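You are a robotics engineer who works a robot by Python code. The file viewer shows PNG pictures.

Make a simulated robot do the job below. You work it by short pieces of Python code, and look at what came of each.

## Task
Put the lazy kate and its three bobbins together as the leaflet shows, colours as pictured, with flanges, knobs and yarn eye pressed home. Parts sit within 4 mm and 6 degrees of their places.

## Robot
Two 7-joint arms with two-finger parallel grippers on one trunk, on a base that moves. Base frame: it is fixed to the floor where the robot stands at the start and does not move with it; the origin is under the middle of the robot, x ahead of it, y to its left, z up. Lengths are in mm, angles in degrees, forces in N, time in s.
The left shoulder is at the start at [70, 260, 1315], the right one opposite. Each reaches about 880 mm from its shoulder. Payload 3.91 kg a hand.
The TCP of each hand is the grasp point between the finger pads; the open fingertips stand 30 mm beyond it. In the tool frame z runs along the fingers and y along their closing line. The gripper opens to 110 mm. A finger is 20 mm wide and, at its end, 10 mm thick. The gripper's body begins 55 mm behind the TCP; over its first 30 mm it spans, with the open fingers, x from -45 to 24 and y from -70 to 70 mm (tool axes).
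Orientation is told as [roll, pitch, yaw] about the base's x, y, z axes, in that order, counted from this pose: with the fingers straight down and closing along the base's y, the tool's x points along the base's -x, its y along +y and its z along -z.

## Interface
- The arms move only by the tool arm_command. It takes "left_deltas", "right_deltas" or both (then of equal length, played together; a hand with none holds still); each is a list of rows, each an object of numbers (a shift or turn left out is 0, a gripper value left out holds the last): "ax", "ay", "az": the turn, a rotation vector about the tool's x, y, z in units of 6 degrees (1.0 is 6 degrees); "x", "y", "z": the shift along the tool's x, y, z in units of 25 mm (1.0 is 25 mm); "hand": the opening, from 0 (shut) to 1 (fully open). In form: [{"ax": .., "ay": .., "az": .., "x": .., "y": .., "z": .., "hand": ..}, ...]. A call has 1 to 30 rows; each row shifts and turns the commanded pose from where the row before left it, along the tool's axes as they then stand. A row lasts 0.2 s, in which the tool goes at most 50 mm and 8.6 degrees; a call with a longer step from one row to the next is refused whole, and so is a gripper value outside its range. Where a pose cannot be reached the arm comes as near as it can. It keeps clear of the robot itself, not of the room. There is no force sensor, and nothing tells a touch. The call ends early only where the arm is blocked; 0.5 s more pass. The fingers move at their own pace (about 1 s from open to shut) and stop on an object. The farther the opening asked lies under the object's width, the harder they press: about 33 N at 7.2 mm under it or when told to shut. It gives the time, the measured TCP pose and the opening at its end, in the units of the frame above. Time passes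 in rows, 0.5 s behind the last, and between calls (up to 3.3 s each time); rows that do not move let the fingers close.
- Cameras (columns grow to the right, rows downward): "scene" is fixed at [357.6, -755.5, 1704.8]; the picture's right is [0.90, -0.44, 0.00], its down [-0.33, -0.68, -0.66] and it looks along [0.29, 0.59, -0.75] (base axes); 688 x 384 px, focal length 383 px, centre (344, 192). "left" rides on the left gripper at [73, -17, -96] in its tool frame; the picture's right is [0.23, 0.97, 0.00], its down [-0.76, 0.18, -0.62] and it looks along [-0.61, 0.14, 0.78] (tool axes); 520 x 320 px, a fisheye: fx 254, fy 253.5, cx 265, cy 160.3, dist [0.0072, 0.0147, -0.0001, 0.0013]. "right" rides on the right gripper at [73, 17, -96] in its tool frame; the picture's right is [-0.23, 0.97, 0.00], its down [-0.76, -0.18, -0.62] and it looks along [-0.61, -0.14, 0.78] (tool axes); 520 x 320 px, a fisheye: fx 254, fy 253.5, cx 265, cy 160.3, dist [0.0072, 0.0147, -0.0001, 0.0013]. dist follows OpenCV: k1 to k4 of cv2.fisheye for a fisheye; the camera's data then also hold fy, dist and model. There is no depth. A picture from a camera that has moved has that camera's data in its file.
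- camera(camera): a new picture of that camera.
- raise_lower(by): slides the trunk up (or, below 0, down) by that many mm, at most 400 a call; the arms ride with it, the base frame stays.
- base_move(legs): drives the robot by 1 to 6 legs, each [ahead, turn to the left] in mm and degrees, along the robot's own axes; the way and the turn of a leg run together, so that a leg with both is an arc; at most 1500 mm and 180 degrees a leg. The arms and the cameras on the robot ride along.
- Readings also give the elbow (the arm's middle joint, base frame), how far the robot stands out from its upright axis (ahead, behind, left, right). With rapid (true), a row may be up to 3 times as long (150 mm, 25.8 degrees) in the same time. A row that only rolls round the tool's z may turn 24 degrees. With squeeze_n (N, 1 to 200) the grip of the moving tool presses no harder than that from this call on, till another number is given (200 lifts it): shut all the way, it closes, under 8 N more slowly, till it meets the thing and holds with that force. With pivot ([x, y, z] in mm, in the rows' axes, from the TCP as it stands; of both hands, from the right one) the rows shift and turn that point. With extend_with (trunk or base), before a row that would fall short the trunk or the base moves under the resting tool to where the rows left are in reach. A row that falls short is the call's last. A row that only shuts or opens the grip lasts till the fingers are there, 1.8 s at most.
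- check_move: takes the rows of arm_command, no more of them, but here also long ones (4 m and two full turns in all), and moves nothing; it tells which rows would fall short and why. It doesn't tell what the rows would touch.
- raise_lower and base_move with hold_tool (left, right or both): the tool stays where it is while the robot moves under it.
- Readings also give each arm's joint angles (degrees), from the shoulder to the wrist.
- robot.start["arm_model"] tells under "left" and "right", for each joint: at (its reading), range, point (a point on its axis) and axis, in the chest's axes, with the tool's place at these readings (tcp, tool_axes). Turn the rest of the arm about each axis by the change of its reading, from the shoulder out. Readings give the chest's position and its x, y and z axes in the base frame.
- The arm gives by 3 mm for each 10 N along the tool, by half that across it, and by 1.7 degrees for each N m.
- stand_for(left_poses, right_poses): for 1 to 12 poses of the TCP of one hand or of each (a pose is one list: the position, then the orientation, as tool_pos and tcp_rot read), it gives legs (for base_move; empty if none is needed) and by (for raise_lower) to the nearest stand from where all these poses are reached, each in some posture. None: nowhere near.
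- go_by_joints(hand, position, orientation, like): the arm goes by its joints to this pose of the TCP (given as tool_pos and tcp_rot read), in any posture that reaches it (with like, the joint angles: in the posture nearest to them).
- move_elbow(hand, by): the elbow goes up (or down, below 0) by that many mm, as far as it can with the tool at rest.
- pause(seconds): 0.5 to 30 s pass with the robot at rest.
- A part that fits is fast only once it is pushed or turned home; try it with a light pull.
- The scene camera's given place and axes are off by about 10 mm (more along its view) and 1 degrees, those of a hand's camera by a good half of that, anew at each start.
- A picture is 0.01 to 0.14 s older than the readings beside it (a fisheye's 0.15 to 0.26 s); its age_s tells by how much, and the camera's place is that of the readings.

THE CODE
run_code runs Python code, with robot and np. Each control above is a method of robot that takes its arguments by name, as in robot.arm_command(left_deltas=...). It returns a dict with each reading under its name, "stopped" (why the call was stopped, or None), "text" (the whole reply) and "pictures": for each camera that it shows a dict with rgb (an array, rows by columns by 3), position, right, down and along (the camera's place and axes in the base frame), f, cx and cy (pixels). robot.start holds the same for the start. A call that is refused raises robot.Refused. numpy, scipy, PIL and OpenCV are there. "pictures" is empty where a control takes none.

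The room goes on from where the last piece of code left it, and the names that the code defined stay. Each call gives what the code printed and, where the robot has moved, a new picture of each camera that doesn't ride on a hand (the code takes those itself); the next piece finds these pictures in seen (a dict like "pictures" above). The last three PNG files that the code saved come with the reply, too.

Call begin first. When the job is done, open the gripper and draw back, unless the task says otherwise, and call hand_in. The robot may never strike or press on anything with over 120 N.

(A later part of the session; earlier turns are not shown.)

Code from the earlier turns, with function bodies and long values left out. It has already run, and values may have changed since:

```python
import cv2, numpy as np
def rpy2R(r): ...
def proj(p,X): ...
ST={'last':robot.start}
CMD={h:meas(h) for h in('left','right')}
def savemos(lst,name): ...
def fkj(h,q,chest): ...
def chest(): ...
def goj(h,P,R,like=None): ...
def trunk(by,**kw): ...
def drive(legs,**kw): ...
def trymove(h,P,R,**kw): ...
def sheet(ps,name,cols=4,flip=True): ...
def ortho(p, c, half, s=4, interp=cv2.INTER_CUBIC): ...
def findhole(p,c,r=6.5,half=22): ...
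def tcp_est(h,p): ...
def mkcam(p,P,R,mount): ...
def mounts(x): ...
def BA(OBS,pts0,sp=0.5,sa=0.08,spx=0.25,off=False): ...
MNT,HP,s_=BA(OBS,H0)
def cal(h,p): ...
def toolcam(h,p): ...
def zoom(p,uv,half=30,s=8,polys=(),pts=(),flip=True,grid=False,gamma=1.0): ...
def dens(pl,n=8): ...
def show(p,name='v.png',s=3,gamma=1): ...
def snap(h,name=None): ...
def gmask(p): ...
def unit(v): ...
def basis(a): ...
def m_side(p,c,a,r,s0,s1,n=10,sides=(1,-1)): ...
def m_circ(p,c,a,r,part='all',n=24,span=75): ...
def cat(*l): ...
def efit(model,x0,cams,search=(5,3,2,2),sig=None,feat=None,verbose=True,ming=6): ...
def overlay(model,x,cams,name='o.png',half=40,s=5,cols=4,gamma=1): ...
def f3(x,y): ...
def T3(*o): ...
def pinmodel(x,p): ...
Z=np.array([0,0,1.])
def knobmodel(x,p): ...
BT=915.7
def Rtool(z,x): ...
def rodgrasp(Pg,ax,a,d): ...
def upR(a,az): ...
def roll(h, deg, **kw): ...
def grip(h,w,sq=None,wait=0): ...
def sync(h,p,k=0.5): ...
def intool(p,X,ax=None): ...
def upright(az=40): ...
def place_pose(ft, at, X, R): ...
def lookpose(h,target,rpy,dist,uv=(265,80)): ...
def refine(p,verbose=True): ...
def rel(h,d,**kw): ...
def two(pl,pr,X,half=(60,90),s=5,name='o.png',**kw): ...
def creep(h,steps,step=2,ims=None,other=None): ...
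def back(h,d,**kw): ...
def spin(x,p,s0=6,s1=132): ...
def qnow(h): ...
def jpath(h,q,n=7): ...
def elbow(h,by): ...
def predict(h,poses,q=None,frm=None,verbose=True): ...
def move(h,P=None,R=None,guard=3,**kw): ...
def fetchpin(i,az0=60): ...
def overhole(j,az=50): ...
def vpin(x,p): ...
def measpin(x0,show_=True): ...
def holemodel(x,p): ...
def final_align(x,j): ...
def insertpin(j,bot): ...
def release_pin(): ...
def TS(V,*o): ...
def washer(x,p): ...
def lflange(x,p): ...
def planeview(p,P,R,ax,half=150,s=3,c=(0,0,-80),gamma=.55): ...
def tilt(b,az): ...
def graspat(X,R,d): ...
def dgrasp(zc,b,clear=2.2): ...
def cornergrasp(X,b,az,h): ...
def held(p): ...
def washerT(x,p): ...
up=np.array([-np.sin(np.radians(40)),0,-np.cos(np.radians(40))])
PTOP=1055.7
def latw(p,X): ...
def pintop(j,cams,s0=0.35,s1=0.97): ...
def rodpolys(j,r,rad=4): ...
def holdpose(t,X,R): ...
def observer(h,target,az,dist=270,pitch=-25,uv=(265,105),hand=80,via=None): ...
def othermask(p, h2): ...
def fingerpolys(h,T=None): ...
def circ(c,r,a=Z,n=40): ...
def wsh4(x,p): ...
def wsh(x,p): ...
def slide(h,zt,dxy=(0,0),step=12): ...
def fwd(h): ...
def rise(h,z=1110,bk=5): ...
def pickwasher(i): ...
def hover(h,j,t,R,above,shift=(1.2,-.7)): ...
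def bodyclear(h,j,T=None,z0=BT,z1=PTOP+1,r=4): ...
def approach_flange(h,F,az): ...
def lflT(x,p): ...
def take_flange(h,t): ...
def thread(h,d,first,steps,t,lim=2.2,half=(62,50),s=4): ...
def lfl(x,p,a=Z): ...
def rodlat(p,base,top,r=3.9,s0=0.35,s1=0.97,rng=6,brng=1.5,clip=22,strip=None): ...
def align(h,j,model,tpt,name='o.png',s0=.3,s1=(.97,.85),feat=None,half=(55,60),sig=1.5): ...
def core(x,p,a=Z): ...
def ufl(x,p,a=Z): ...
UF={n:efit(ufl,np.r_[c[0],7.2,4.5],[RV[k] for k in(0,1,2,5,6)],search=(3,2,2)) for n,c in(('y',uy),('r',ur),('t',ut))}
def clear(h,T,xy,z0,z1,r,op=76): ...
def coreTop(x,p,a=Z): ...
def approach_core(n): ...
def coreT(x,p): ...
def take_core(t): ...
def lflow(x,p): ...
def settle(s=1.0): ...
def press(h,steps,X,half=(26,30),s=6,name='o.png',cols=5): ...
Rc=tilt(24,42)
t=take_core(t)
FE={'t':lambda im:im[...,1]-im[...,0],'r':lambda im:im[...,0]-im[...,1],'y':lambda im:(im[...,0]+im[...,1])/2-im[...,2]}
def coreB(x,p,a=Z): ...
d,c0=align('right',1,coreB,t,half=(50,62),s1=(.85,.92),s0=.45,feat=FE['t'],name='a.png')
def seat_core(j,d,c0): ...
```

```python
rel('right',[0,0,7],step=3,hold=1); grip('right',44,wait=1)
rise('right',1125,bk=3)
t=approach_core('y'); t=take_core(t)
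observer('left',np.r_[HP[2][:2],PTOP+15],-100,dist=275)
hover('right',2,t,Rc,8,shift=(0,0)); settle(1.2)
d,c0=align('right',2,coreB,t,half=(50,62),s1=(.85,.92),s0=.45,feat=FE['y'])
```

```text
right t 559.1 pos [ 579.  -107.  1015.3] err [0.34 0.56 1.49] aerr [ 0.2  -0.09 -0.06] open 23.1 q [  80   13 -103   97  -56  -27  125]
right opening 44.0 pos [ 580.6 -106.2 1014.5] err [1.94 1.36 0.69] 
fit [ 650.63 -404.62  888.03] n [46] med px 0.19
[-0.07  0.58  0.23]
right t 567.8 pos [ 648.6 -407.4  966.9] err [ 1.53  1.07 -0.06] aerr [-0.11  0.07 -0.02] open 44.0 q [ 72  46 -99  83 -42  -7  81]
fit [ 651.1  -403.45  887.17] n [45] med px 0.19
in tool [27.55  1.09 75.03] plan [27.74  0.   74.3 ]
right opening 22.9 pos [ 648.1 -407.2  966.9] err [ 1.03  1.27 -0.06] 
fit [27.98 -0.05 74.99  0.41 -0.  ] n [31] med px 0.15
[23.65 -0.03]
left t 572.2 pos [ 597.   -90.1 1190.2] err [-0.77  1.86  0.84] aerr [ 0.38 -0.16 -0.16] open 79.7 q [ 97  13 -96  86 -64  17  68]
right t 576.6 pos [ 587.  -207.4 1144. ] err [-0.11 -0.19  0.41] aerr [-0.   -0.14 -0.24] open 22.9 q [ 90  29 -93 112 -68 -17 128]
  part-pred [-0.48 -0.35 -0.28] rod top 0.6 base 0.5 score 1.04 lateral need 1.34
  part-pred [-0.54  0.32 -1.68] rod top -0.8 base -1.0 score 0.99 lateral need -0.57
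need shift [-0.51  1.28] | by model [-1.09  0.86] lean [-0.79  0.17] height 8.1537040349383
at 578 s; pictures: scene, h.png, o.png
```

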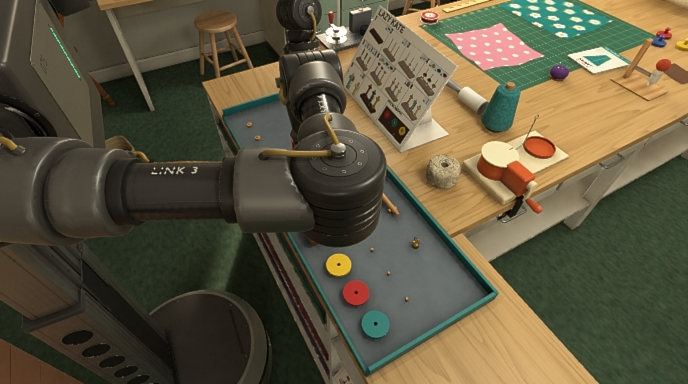

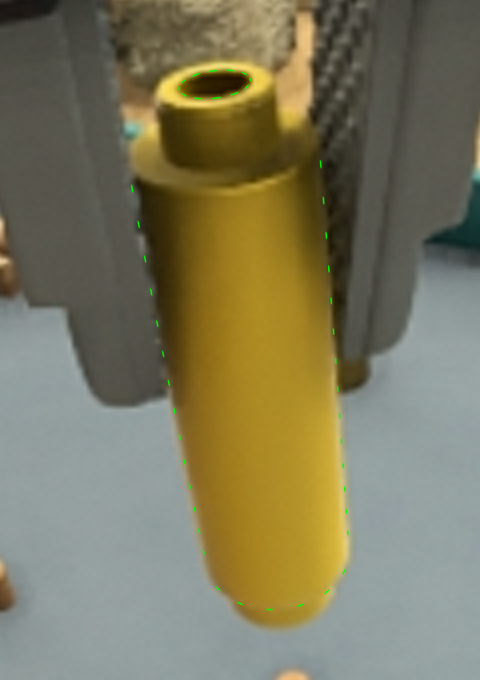

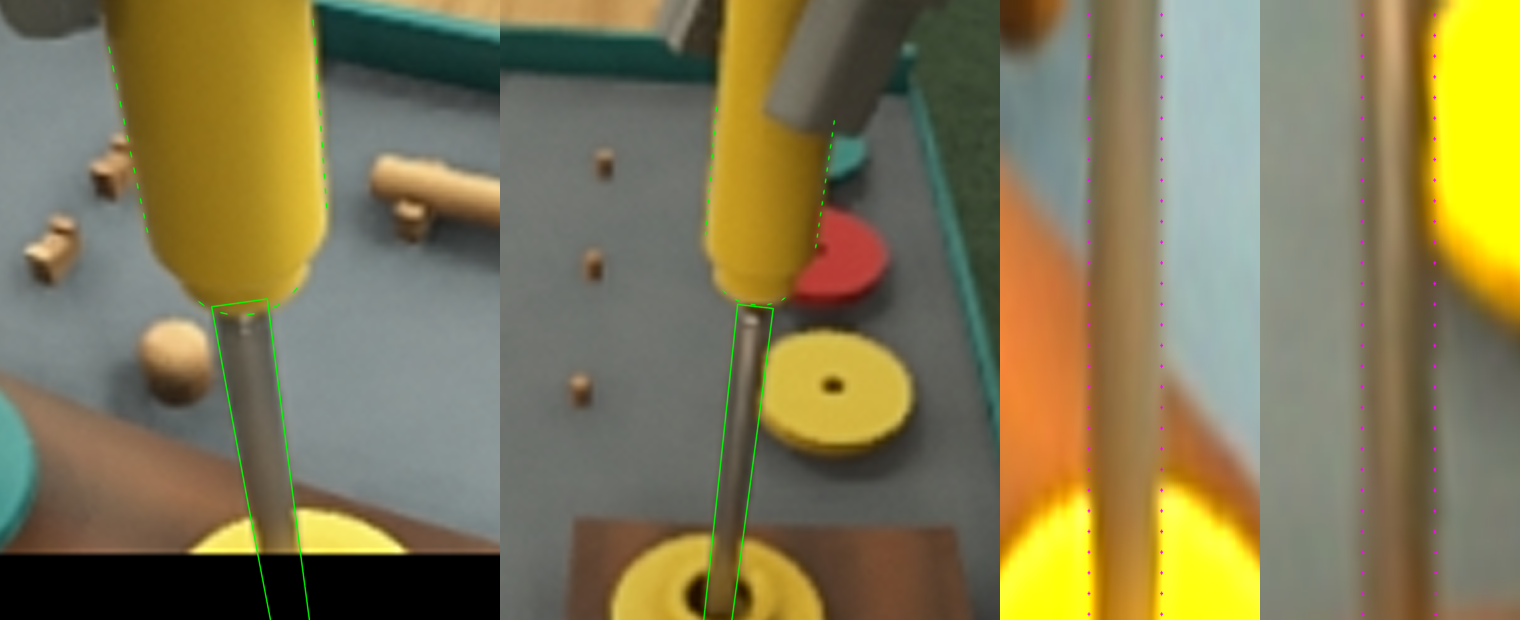

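```python
rel('right',[d[0],d[1],-1.5],step=3,hold=1); settle(1)
d,c0=align('right',2,coreB,t,half=(50,62),s1=(.85,.92),s0=.45,feat=FE['y'],name='a.png')
if np.linalg.norm(d)<1.2: seat_core(2,d,c0)
```

```text
right t 578.4 pos [ 585.7 -206.2 1142.4] err [-0.91 -0.27  0.31] aerr [-0.   -0.14 -0.24] open 22.9 q [ 89  29 -93 112 -68 -17 128]
  part-pred [-0.52 -0.38 -0.21] rod top 1.4 base 0.5 score 1.03 lateral need -0.19
  part-pred [ 0.13  0.37 -1.24] rod top -0.8 base -1.0 score 1.02 lateral need -0.12
need shift [-0.13 -0.32] | by model [-0.02 -0.27] lean [-0.75  1.19] height 6.717021650190873
right t 580.3 pos [ 588.3 -205.7 1138.4] err [ 1.83  0.55 -0.47] aerr [-0.   -0.14 -0.24] open 22.9 q [ 89  29 -93 112 -68 -17 128]
cmd z 1135.9 err [ 0.83  0.5  -0.41] aerr [ 0.09 -0.16 -0.19] open 22.9
cmd z 1132.9 err [1.13 0.62 0.06] aerr [ 0.08 -0.12 -0.22] open 22.9
cmd z 1128.9 err [-0.35  0.46 -0.4 ] aerr [ 0.07 -0.12 -0.17] open 22.9
cmd z 1118.9 err [ 1.94  0.07 -0.19] aerr [ 0.07 -0.12 -0.15] open 22.9
cmd z 1093.9 err [ 0.68 -0.48  0.56] aerr [ 0.04 -0.16 -0.19] open 22.9
right t 588.5 pos [ 587.3 -205.3 1027.5] err [ 0.83  0.95 -0.17] aerr [-0.   -0.14 -0.24] open 22.9 q [ 76  29 -96 104 -57 -27 114]
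cmd z 1023.7 err [ 1.5  -0.3   1.41] aerr [ 0.04 -0.14 -0.16] open 22.9
cmd z 1020.7 err [1.09 0.15 0.48] aerr [ 0.   -0.13 -0.13] open 22.9
cmd z 1017.7 err [1.27 0.33 0.36] aerr [ 0.05 -0.14 -0.19] open 22.9
cmd z 1014.7 err [ 1.54 -0.16  0.69] aerr [ 0.04 -0.13 -0.24] open 22.9
cmd z 1011.7 err [0.92 0.23 3.54] aerr [ 0.03 -0.19 -0.24] open 22.9
cmd z 1008.7 err [0.77 0.62 6.82] aerr [ 0.16 -0.21 -0.21] open 22.9
at 594 s; pictures: scene, a.png, o.png, p.png
```

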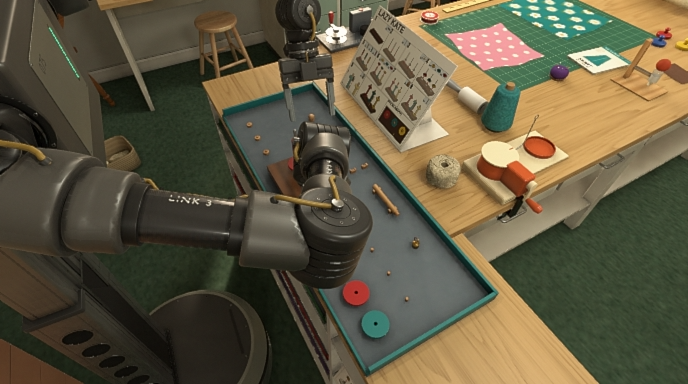

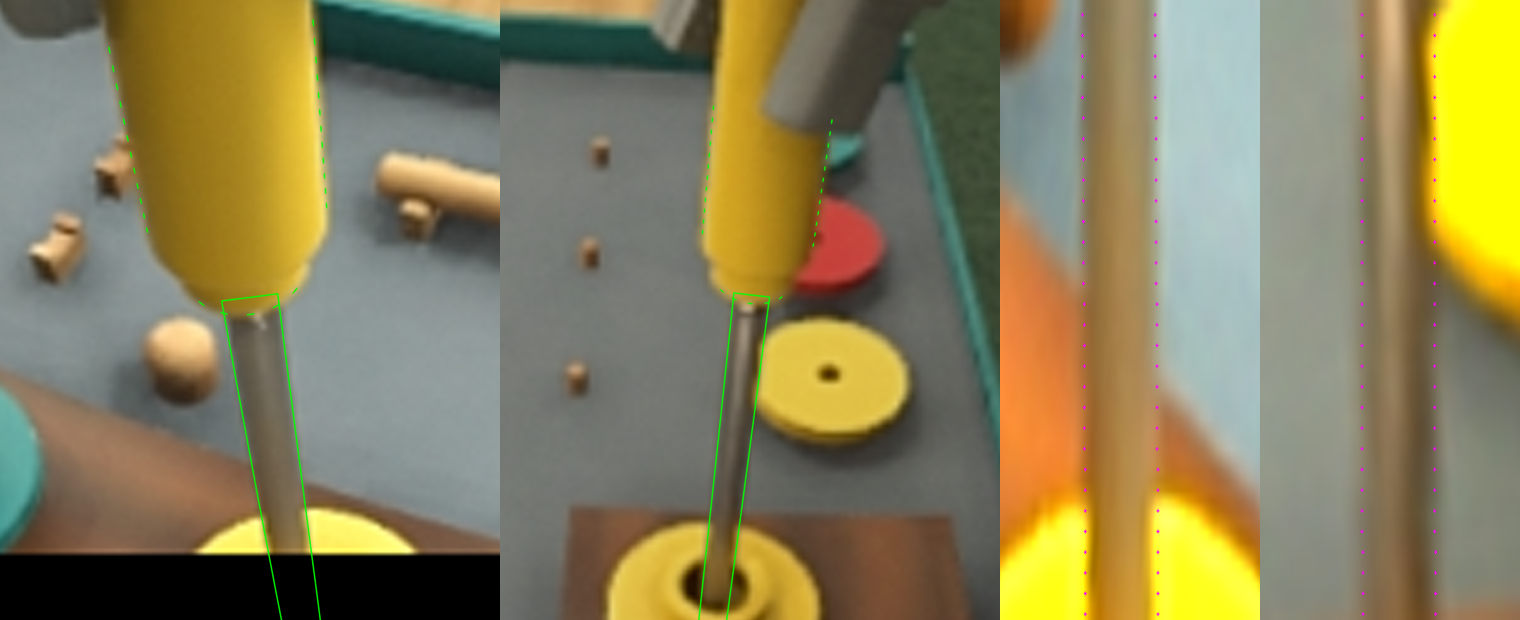

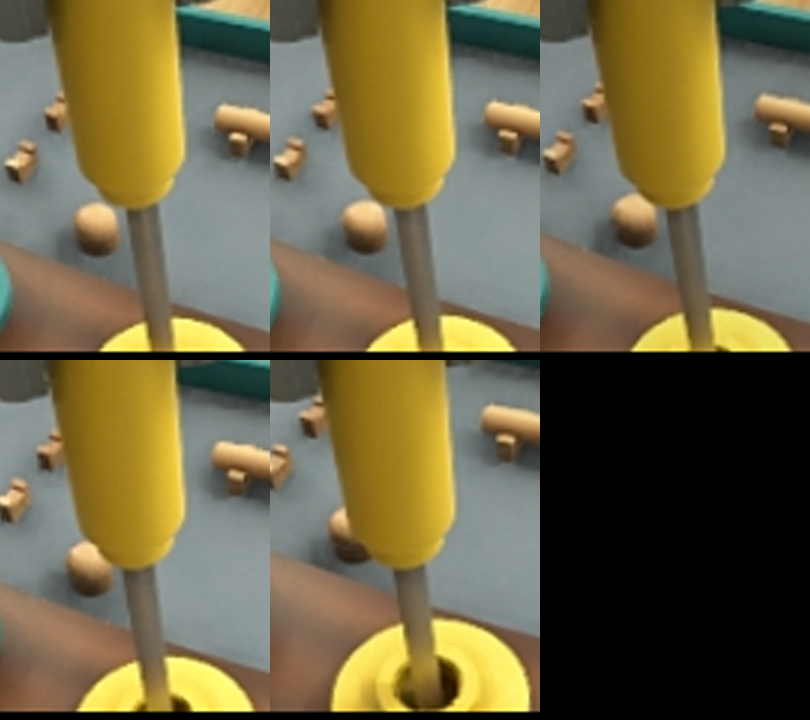

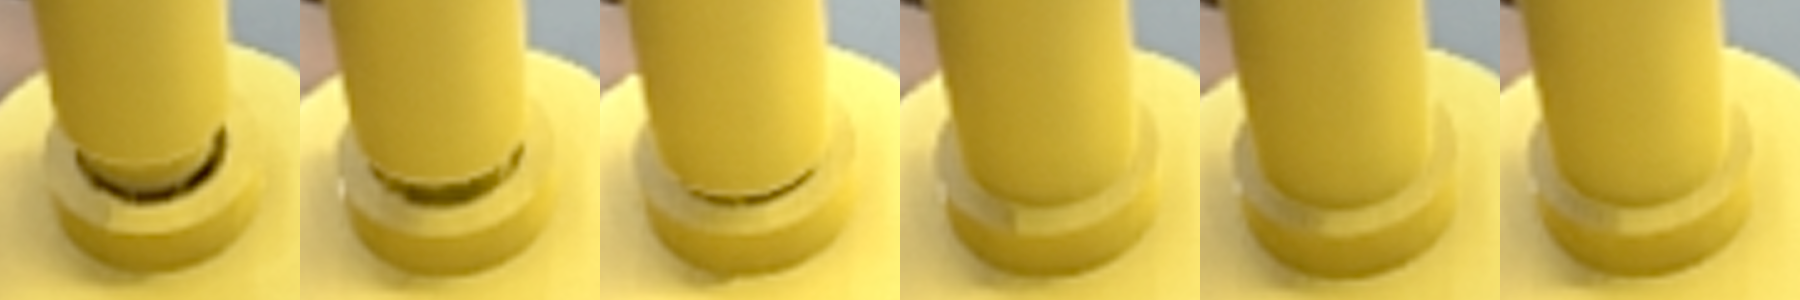

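```python
rel('right',[0,0,5.5],step=3,hold=1); grip('right',44,wait=1)
rise('right',1125,bk=3)
def ufl(x,p,a=Z):
    c=x[:3]; return cat(m_circ(p,c,a,30,'far',28,80),m_circ(p,c,a,4.3,'all',16),m_circ(p,c,a,30,'near',20,60),m_circ(p,c-a*7.2,a,30,'near',28,75))
def uflT(x,p): return ufl(x,p,unit([-np.sin(x[3]),x[4],-np.cos(x[3])]))
def approach_top(n,az=42):
    F=np.r_[UF[n][:2],902.3]; Pg,R,tF=cornergrasp(F-[0,0,3.6],40,az,8.6)
    move('right',np.r_[Pg[:2],1120],R,hand=74,verbose=False); move('right',Pg+[0,0,35],hold=3,verbose=False); p0=snap('right'); sync('right',p0,.6)
    x=efit(ufl,F,[p0],search=(3,2,2),sig=[1.5,1.5,1]); print(x-F)
    move('right',Pg+[0,0,10],step=10,hold=2,verbose=False); sync('right',snap('right'),.4)
    move('right',Pg,step=5,hold=2); p1=snap('right')
    x=efit(ufl,F,[p1],search=(3,2,2),sig=[1,1,1]); t=intool(p1,x); print('in tool',t,'plan',tF+up*3.6)
    overlay(ufl,x,[p1],half=(100,70),s=5); return t
t=approach_top('r')
```

```text
right t 594.8 pos [ 587.8 -206.2 1015.7] err [1.33 0.05 1.53] aerr [-0.   -0.14 -0.04] open 22.9 q [ 74  29 -96 102 -56 -28 112]
right opening 44.1 pos [ 588.  -206.3 1015.6] err [ 1.53 -0.05  1.43] 
fit [ 556.67 -418.97  902.94] n [54] med px 0.12
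[0.45 0.21 0.64]
right t 603.7 pos [ 549.4 -427.1  919.7] err [ 1.82 -0.14  0.19] aerr [-0.09 -0.18 -0.1 ] open 74.3 q [ 47  61 -90  99 -14 -11  65]
fit [ 557.71 -418.4   902.38] n [53] med px 0.15
in tool [ 2.35  0.51 20.03] plan [ 2.16  0.   20.65]
at 604 s; pictures: scene, o.png
```

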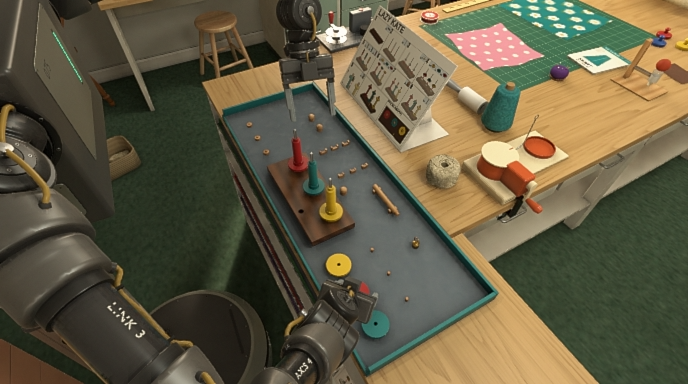

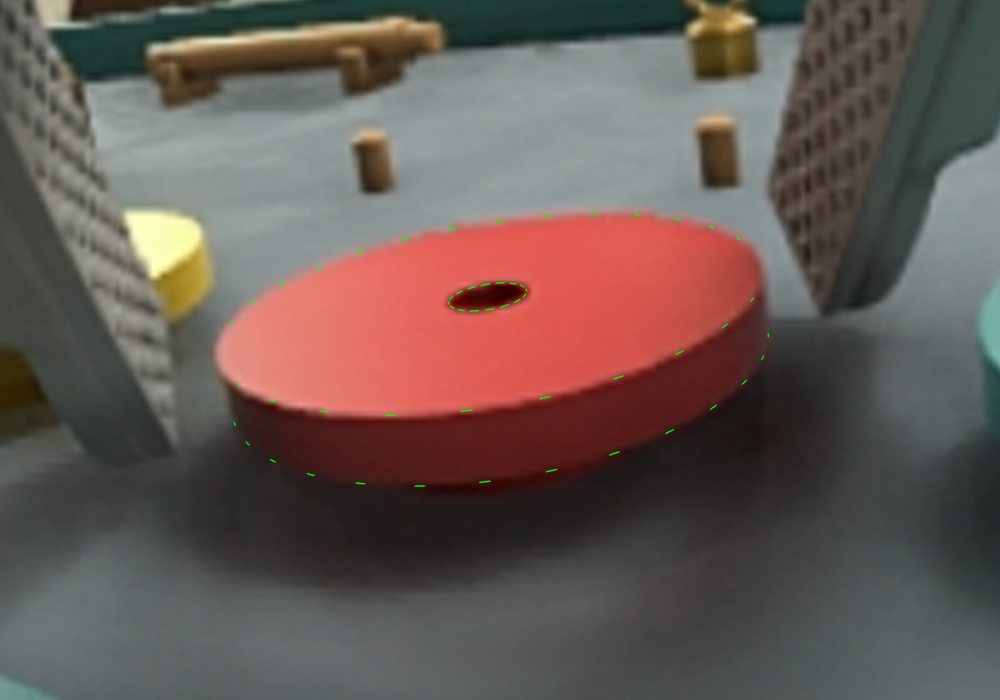

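```python
def take_top(t):
    w=grip('right',0,sq=200,wait=2); assert 55<w<61
    rel('right',[0,0,12],step=4,verbose=False); rel('right',[0,0,25],hold=2,verbose=False)
    p2=snap('right')
    xf=efit(uflT,np.r_[t[0],0,t[2],np.radians(40),0],[held(p2)],search=(4,3,2,1.5),sig=[1,1,1,.1,.05]); print(np.degrees(xf[3:]))
    overlay(uflT,xf,[held(p2)],'h.png',half=(90,60),s=5); return xf[:3]
def align(h,j,model,tpt,name='o.png',s0=.3,s1=(.97,.85),feat=None,half=(55,60),sig=1.5,brng=1.5,sc=5):
    o='right' if h=='left' else 'left'; ST['strips']=[]
    ph=snap(h); po=othermask(snap(o),h); ST['ph'],ST['po']=ph,po
    base=np.r_[HP[j][:2],BT]; top=np.r_[HP[j][:2],PTOP]
    res=[rodlat(p,base,top,s0=s0,s1=s,brng=brng) for p,s in zip((ph,po),s1)]
    c0=ph['T'][0]+ph['T'][1]@tpt; offs=[];ims=[];W=[]
    for p,r in zip((ph,po),res):
        x=efit(model,c0,[p],search=(3,2,1.5),sig=[sig]*3,verbose=False,feat=feat)
        w=r[0]; pt=top+w*r[1]; offs.append(w@(pt-x)); W.append(w[:2])
        X,T=model(x,p); ims.append(zoom(p,proj(p,c0-[0,0,15]),half,sc,rodpolys(j,r)+[[a-t*.5,a+t*.5] for a,t in zip(X,T)])); print('  part-pred',x-c0,'rod top %.1f base %.1f score %.2f'%r[1:],'lateral need %.2f'%offs[-1])
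    d=np.linalg.solve(np.array(W),np.array(offs)); lean=np.linalg.solve(np.array(W),np.array([r[1] for r in res]))
    H=ims[0].shape[0]; savemos([ims+[cv2.resize(s,(260,H)) for s in ST['strips']]],name)
    print('need shift',d,'| by model',(top[:2]+lean-c0[:2]),'lean',lean,'height',c0[2]-PTOP); return d,c0
t=take_top(t)
observer('left',np.r_[HP[0][:2],PTOP],-75,dist=260,pitch=-45,uv=(265,125),hand=90)
hover('right',0,t,tilt(40,40),24,shift=(0,0)); settle(1.2)
d,c0=align('right',0,ufl,t,half=(62,62),s0=.82,s1=(.975,.975),brng=0)
```

```text
right opening 58.8 pos [ 549.  -427.2  919.6] err [ 1.42 -0.24  0.09] 
fit [ 1.94 -0.1  20.31  0.7  -0.01] n [46] med px 0.12
[39.99 -0.5 ]
left t 609.3 pos [ 527.7  126.3 1105.4] err [0.28 1.92 0.6 ] aerr [ 0.27 -0.22 -0.22] open 89.9 q [ 75  61 -91 118 -39   4  67]
right t 615.4 pos [ 570.2  -11.5 1096.4] err [ 1.72 -0.32 -0.11] aerr [-0.07  0.2  -0.24] open 58.8 q [ 76   6 -90 102 -62 -44 132]
  part-pred [ 0.14  0.   -0.03] rod top -0.5 base 0.0 score 1.19 lateral need 1.11
  part-pred [ 0.34  0.2  -0.22] rod top -0.2 base 0.0 score 1.07 lateral need -1.86
need shift [-1.99 -0.02] | by model [-1.63  0.13] lean [ 0.02 -0.6 ] height 24.40704521441262
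at 617 s; pictures: scene, h.png, o.png
```

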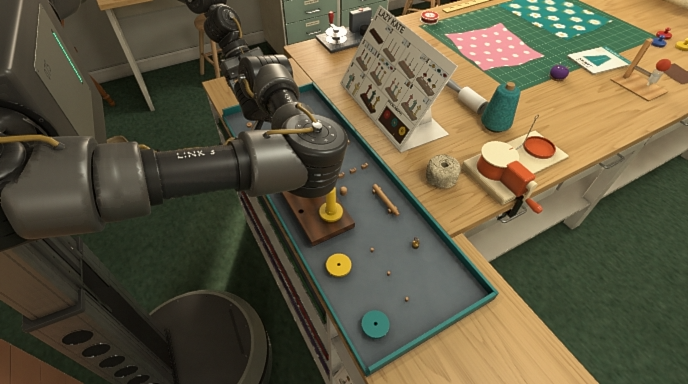

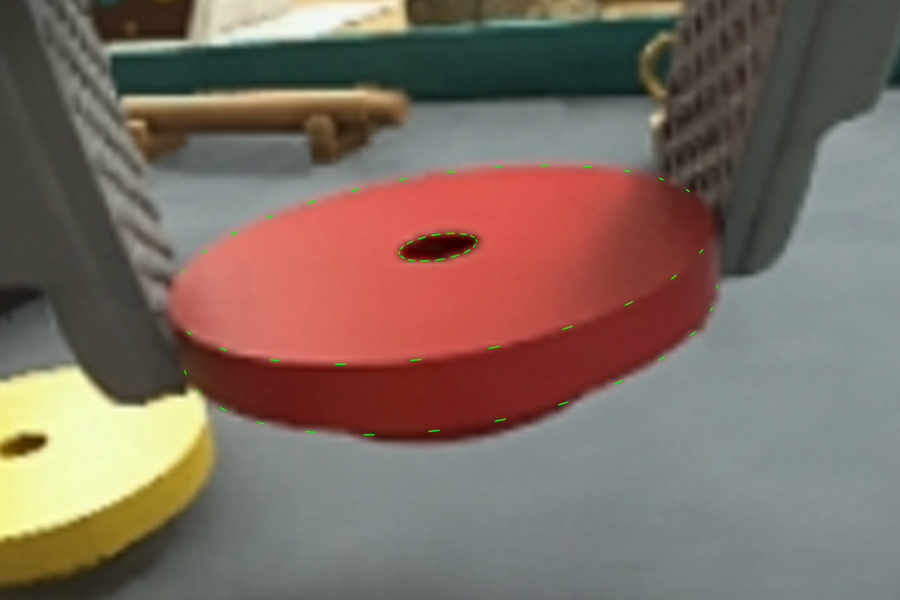

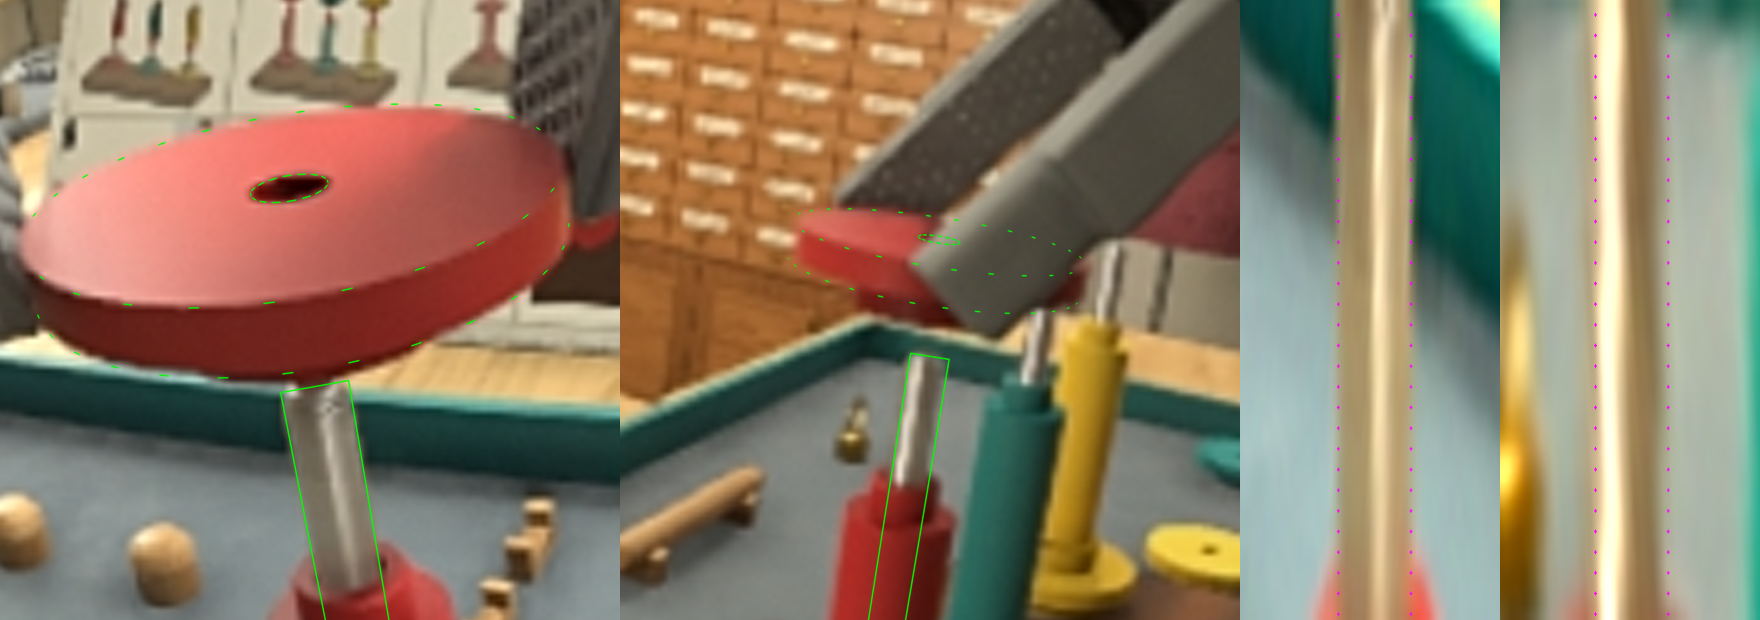

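```python
def ufl2(x,p,a=Z):
    c=x[:3]; return cat(ufl(x,p),m_side(p,c,a,29.8,-6,-1.2,8))
rel('right',[-1.4,.2,-2],step=3,hold=1); settle(1)
d,c0=align('right',0,ufl2,t,half=(62,50),s0=.82,s1=(.965,.975),brng=0)
```

```text
right t 617.0 pos [ 567.4  -11.8 1096.5] err [ 0.32 -0.82  1.99] aerr [-0.07  0.2  -0.24] open 58.8 q [ 77   6 -90 103 -62 -44 132]
  part-pred [-0.16 -0.16  0.04] rod top -0.2 base 0.0 score 1.15 lateral need -0.15
  part-pred [ 0.36 -0.71 -0.28] rod top -0.1 base 0.0 score 0.98 lateral need 0.91
need shift [0.83 0.39] | by model [0.91 0.39] lean [-0.01 -0.25] height 23.52611637366931
at 618 s; pictures: scene, o.png
```

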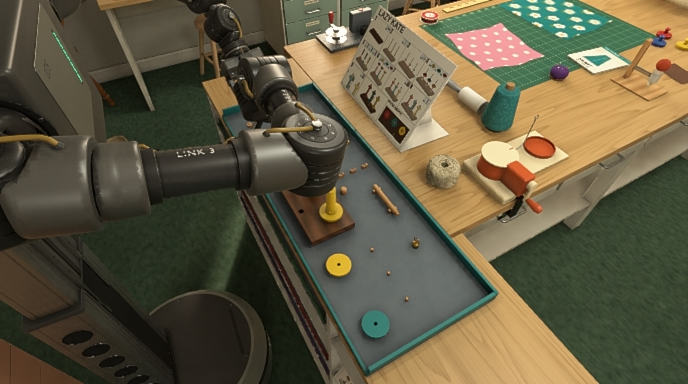

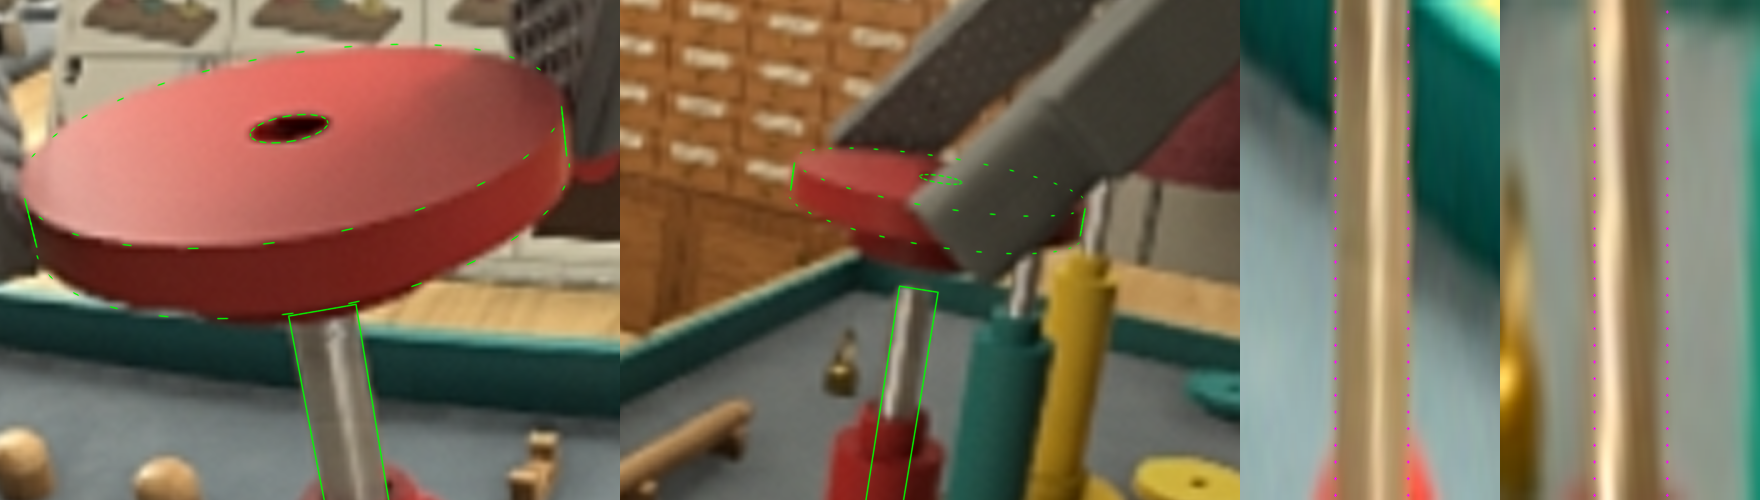

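```python
zt0=CMD['right'][0][2]-(c0[2]-PTOP)  # cmd z with the flange's top level with the pin's top
ok=thread('right',d+[.2,.1],8,[6,3,2.5,3,4],t)
print(zt0,CMD['right'][0])
```

```text
right t 619.1 pos [ 570.5  -11.3 1087.5] err [ 2.39 -0.81  0.99] aerr [-0.07  0.2  -0.24] open 58.8 q [ 76   6 -91 102 -60 -45 131]
cmd z 1080.5 err [ 1.37 -0.64  1.71] aerr [-0.01  0.19 -0.2 ] open 58.8
cmd z 1077.5 err [ 1.09 -0.35  1.61] aerr [ 0.03  0.21 -0.16] open 58.8
cmd z 1075.0 err [ 1.3  -0.19  1.64] aerr [-0.02  0.26 -0.19] open 58.8
cmd z 1072.0 err [ 0.87 -0.51  0.74] aerr [ 0.    0.22 -0.22] open 58.8
cmd z 1068.0 err [1.71 0.12 1.05] aerr [ 0.01  0.22 -0.19] open 58.8
1070.9812946245238 [ 568.11  -10.49 1068.01]
at 624 s; pictures: scene, o.png
```

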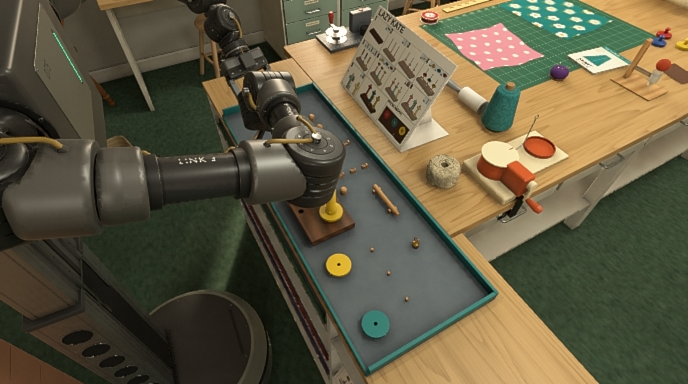

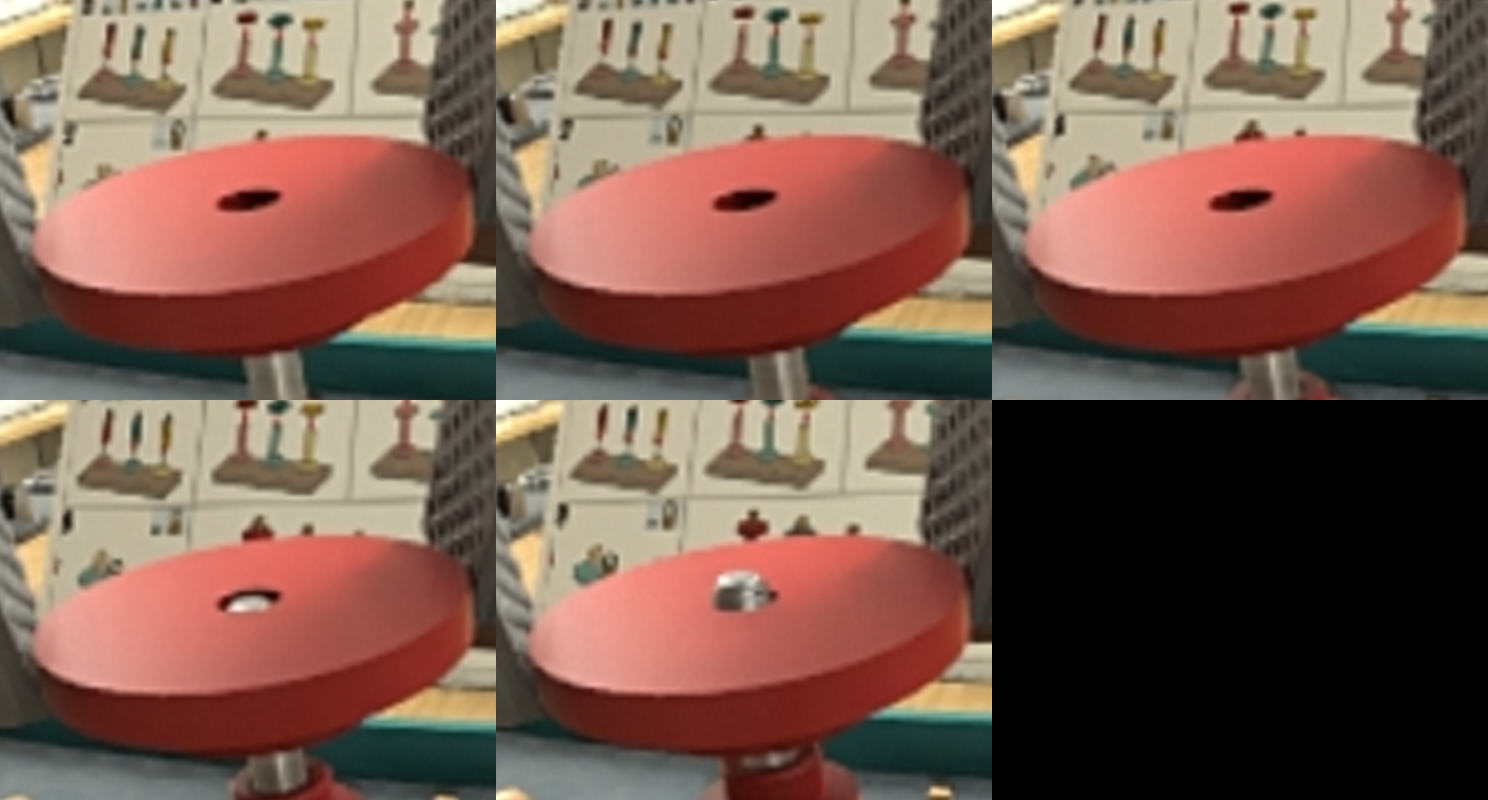

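```python
R=rpy2R([0,-60,-92]); P=lookpose('left',np.r_[HP[0][:2],1022],R,235,(265,116)); print(P, P+R@MNT['left'][0])
move('left',P+[0,30,30],R,hand=110,verbose=False); move('left',P,hold=3)
press('right',[6,4,3,3,2,2,2,2],np.r_[HP[0][:2],1026],half=(36,26),s=6,cols=4)
```

```text
[ 570.91  116.51 1042.27] [ 560.65  230.45 1029.63]
left t 626.5 pos [ 570.2  117.6 1042.5] err [-0.71  1.09  0.23] aerr [ 0.09 -0.2   0.15] open 109.7 q [ 67  50 -93  88 -32  35  41]
cmd z 1062.0 tcp z 1064.3 err [ 1.98 -0.39  2.33] aerr [ 0.04  0.19 -0.21] open 58.8
cmd z 1058.0 tcp z 1059.5 err [ 0.93 -1.3   1.45] aerr [ 0.01  0.22 -0.22] open 58.8
cmd z 1055.0 tcp z 1056.5 err [ 1.06 -1.31  1.53] aerr [ 0.03  0.2  -0.18] open 58.8
cmd z 1052.0 tcp z 1052.8 err [-0.69 -0.98  0.8 ] aerr [-0.    0.21 -0.19] open 58.8
cmd z 1050.0 tcp z 1053.2 err [ 1.67 -0.69  3.23] aerr [ 0.1  -0.1  -0.17] open 58.8
cmd z 1048.0 tcp z 1052.7 err [ 0.21 -0.72  4.71] aerr [ 0.1  -0.31 -0.14] open 58.8
cmd z 1046.0 tcp z 1052.6 err [ 0.27 -0.96  6.63] aerr [ 0.16 -0.29 -0.26] open 58.8
cmd z 1044.0 tcp z 1052.7 err [ 0.2  -1.91  8.72] aerr [ 0.28 -0.43 -0.18] open 58.8
at 636 s; pictures: scene, o.png
```

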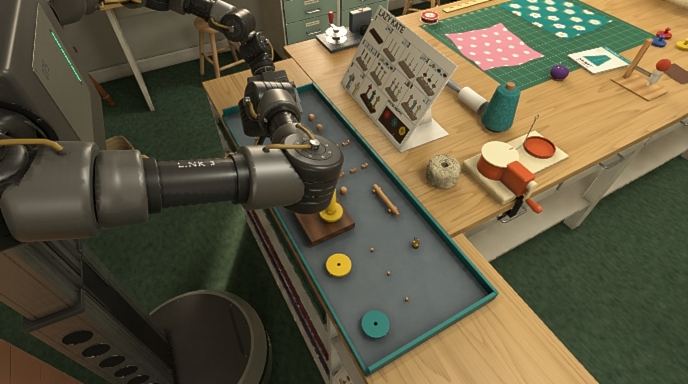

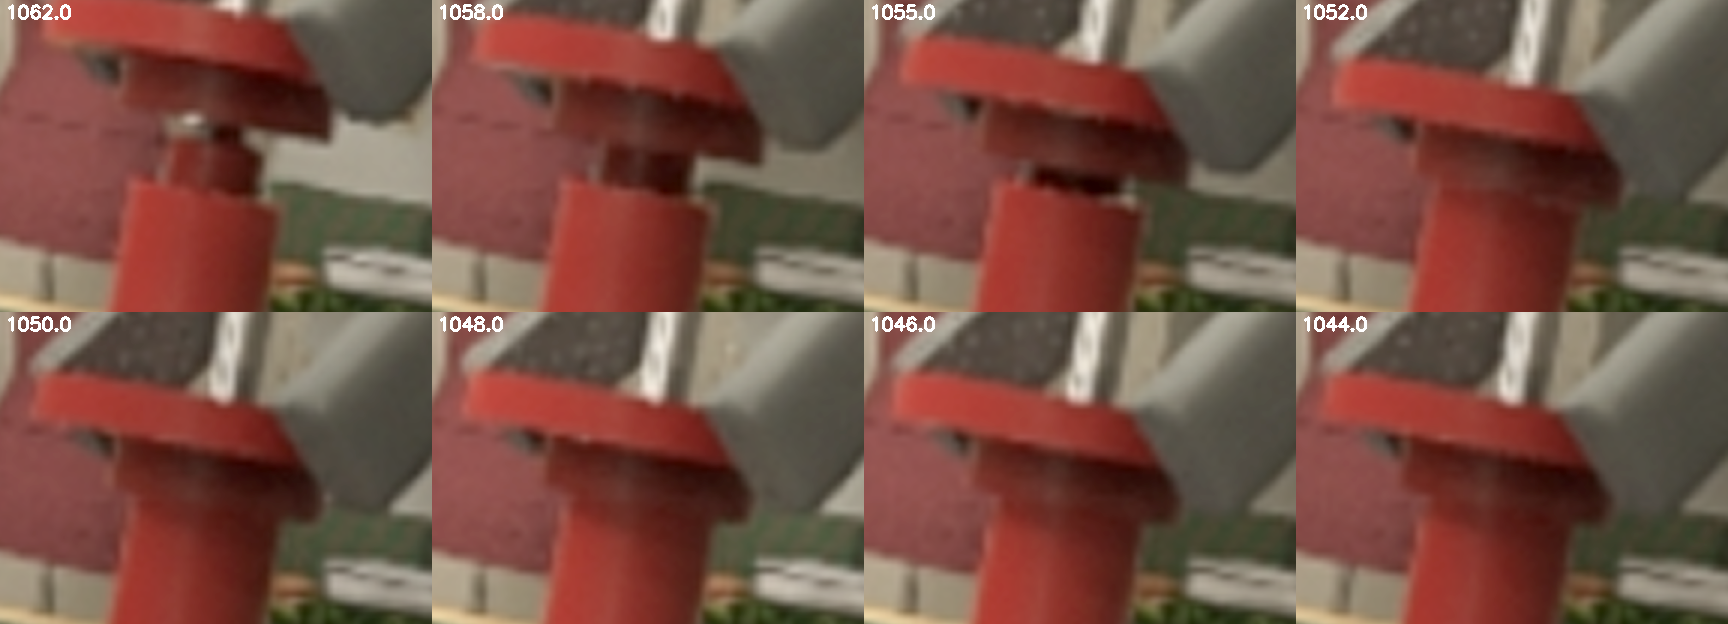

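```python
rel('right',[0,0,7.5],step=3,hold=2,verbose=False); pa=snap('left')
rel('right',[0,0,5.5],step=1.5,hold=3); pb=snap('left')
savemos([[zoom(p,proj(p,np.r_[HP[0][:2],985]),(55,85),6,gamma=.8) for p in(pa,pb)]],'o.png')
```

```text
right t 639.1 pos [ 570.2  -11.2 1058.5] err [ 2.09 -0.71  1.49] aerr [-0.01  0.13 -0.24] open 58.8 q [ 73   6 -93 100 -54 -46 125]
at 639 s; pictures: scene, o.png
```

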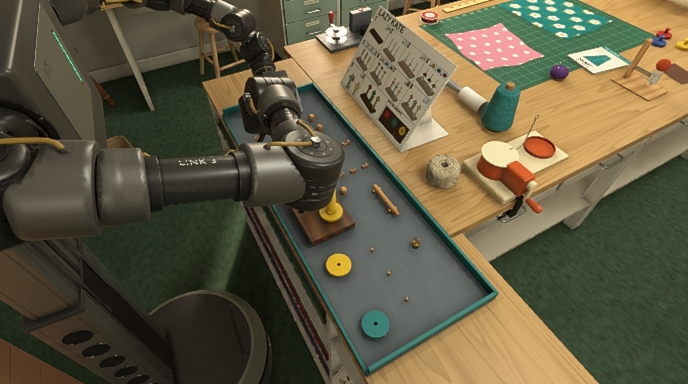

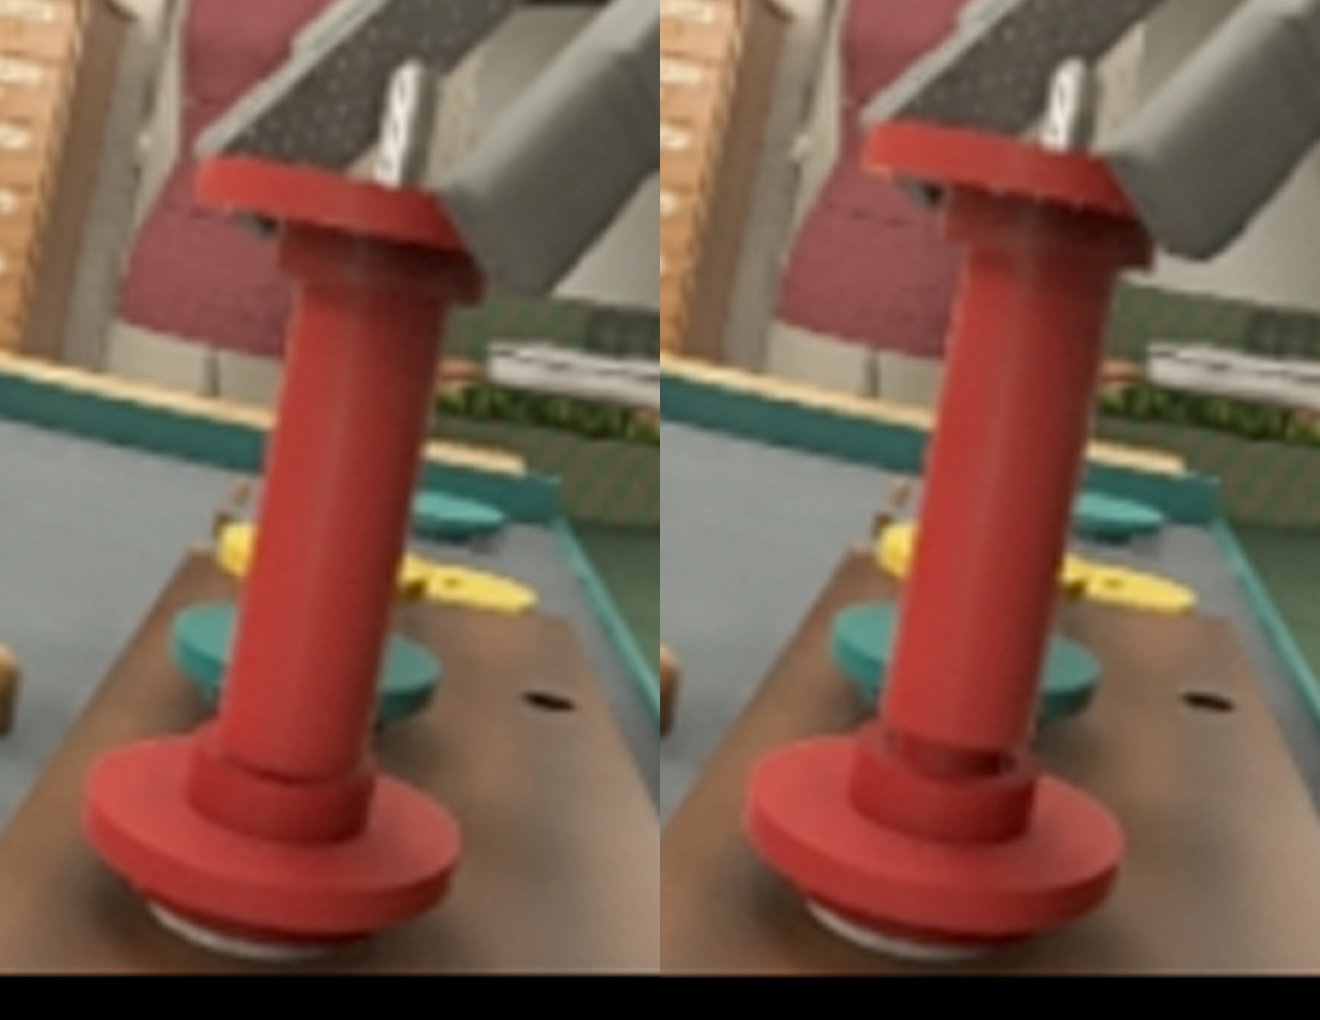

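```python
creep('right',[5.5,3,-2.3],step=1.5); grip('right',74,wait=1)
rise('right',1125,bk=3)
move('left',CMD['left'][0]+[0,30,80],verbose=False)
t=approach_top('t'); t=take_top(t)
def obs_top(j): observer('left',np.r_[HP[j][:2],PTOP],-72,dist=262,pitch=-42,uv=(265,125),hand=90)
obs_top(1)
print('left clear',[clear('left',CMD['left'],HP[j][:2],BT,PTOP,5,90) for j in range(3)])
hover('right',1,t,tilt(40,40),24,shift=(-1,0)); settle(1.2)
d,c0=align('right',1,ufl2,t,half=(62,50),s0=.82,s1=(.965,.975),brng=0)
```

```text
cmd z 1051.5 err [-0.08 -1.11  1.1 ] aerr [ 0.07 -0.03 -0.19] open 58.8
cmd z 1048.5 err [-0.12 -1.07  4.03] aerr [ 0.08 -0.06 -0.2 ] open 58.8
cmd z 1050.8 err [ 0.05 -1.02  1.78] aerr [ 0.03  0.03 -0.19] open 58.8
right opening 73.9 pos [ 568.8  -10.1 1052.3] err [0.69 0.39 1.49] 
fit [ 562.55 -501.21  902.49] n [54] med px 0.1
[1.05 1.58 0.19]
right t 653.2 pos [ 551.6 -510.   919.3] err [-1.27  0.57 -0.21] aerr [-0.04  0.   -0.09] open 73.9 q [ 48  66 -90  90 -14   3  62]
fit [ 562.19 -501.46  902.59] n [54] med px 0.17
in tool [ 0.3  -0.01 21.02] plan [ 2.16  0.   20.65]
right opening 58.9 pos [ 552.9 -511.5  919. ] err [ 0.03 -0.93 -0.51] 
fit [ 0.19 -0.18 21.11  0.7   0.01] n [45] med px 0.17
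[39.84  0.38]
left t 657.9 pos [ 528.5   21.2 1113.9] err [1.01 0.47 1.4 ] aerr [ 0.23 -0.39 -0.1 ] open 89.6 q [ 76  45 -90 121 -44 -12  83]
left clear [33.5, 114.3, 207.3]
right t 663.9 pos [ 573.9 -111.7 1095.8] err [ 1.23  0.57 -0.19] aerr [0.05 0.18 0.33] open 58.9 q [ 75  22 -88 114 -60 -42 125]
  part-pred [ 0.06  0.1  -0.15] rod top -0.0 base 0.0 score 1.16 lateral need -0.62
  part-pred [-0.89 -0.71  1.24] rod top -1.4 base 0.0 score 1.02 lateral need -0.32
need shift [-0.   -0.76] | by model [-0.95 -1.34] lean [-1.17 -0.8 ] height 24.339114703197083
at 665 s; pictures: scene, h.png, o.png
```

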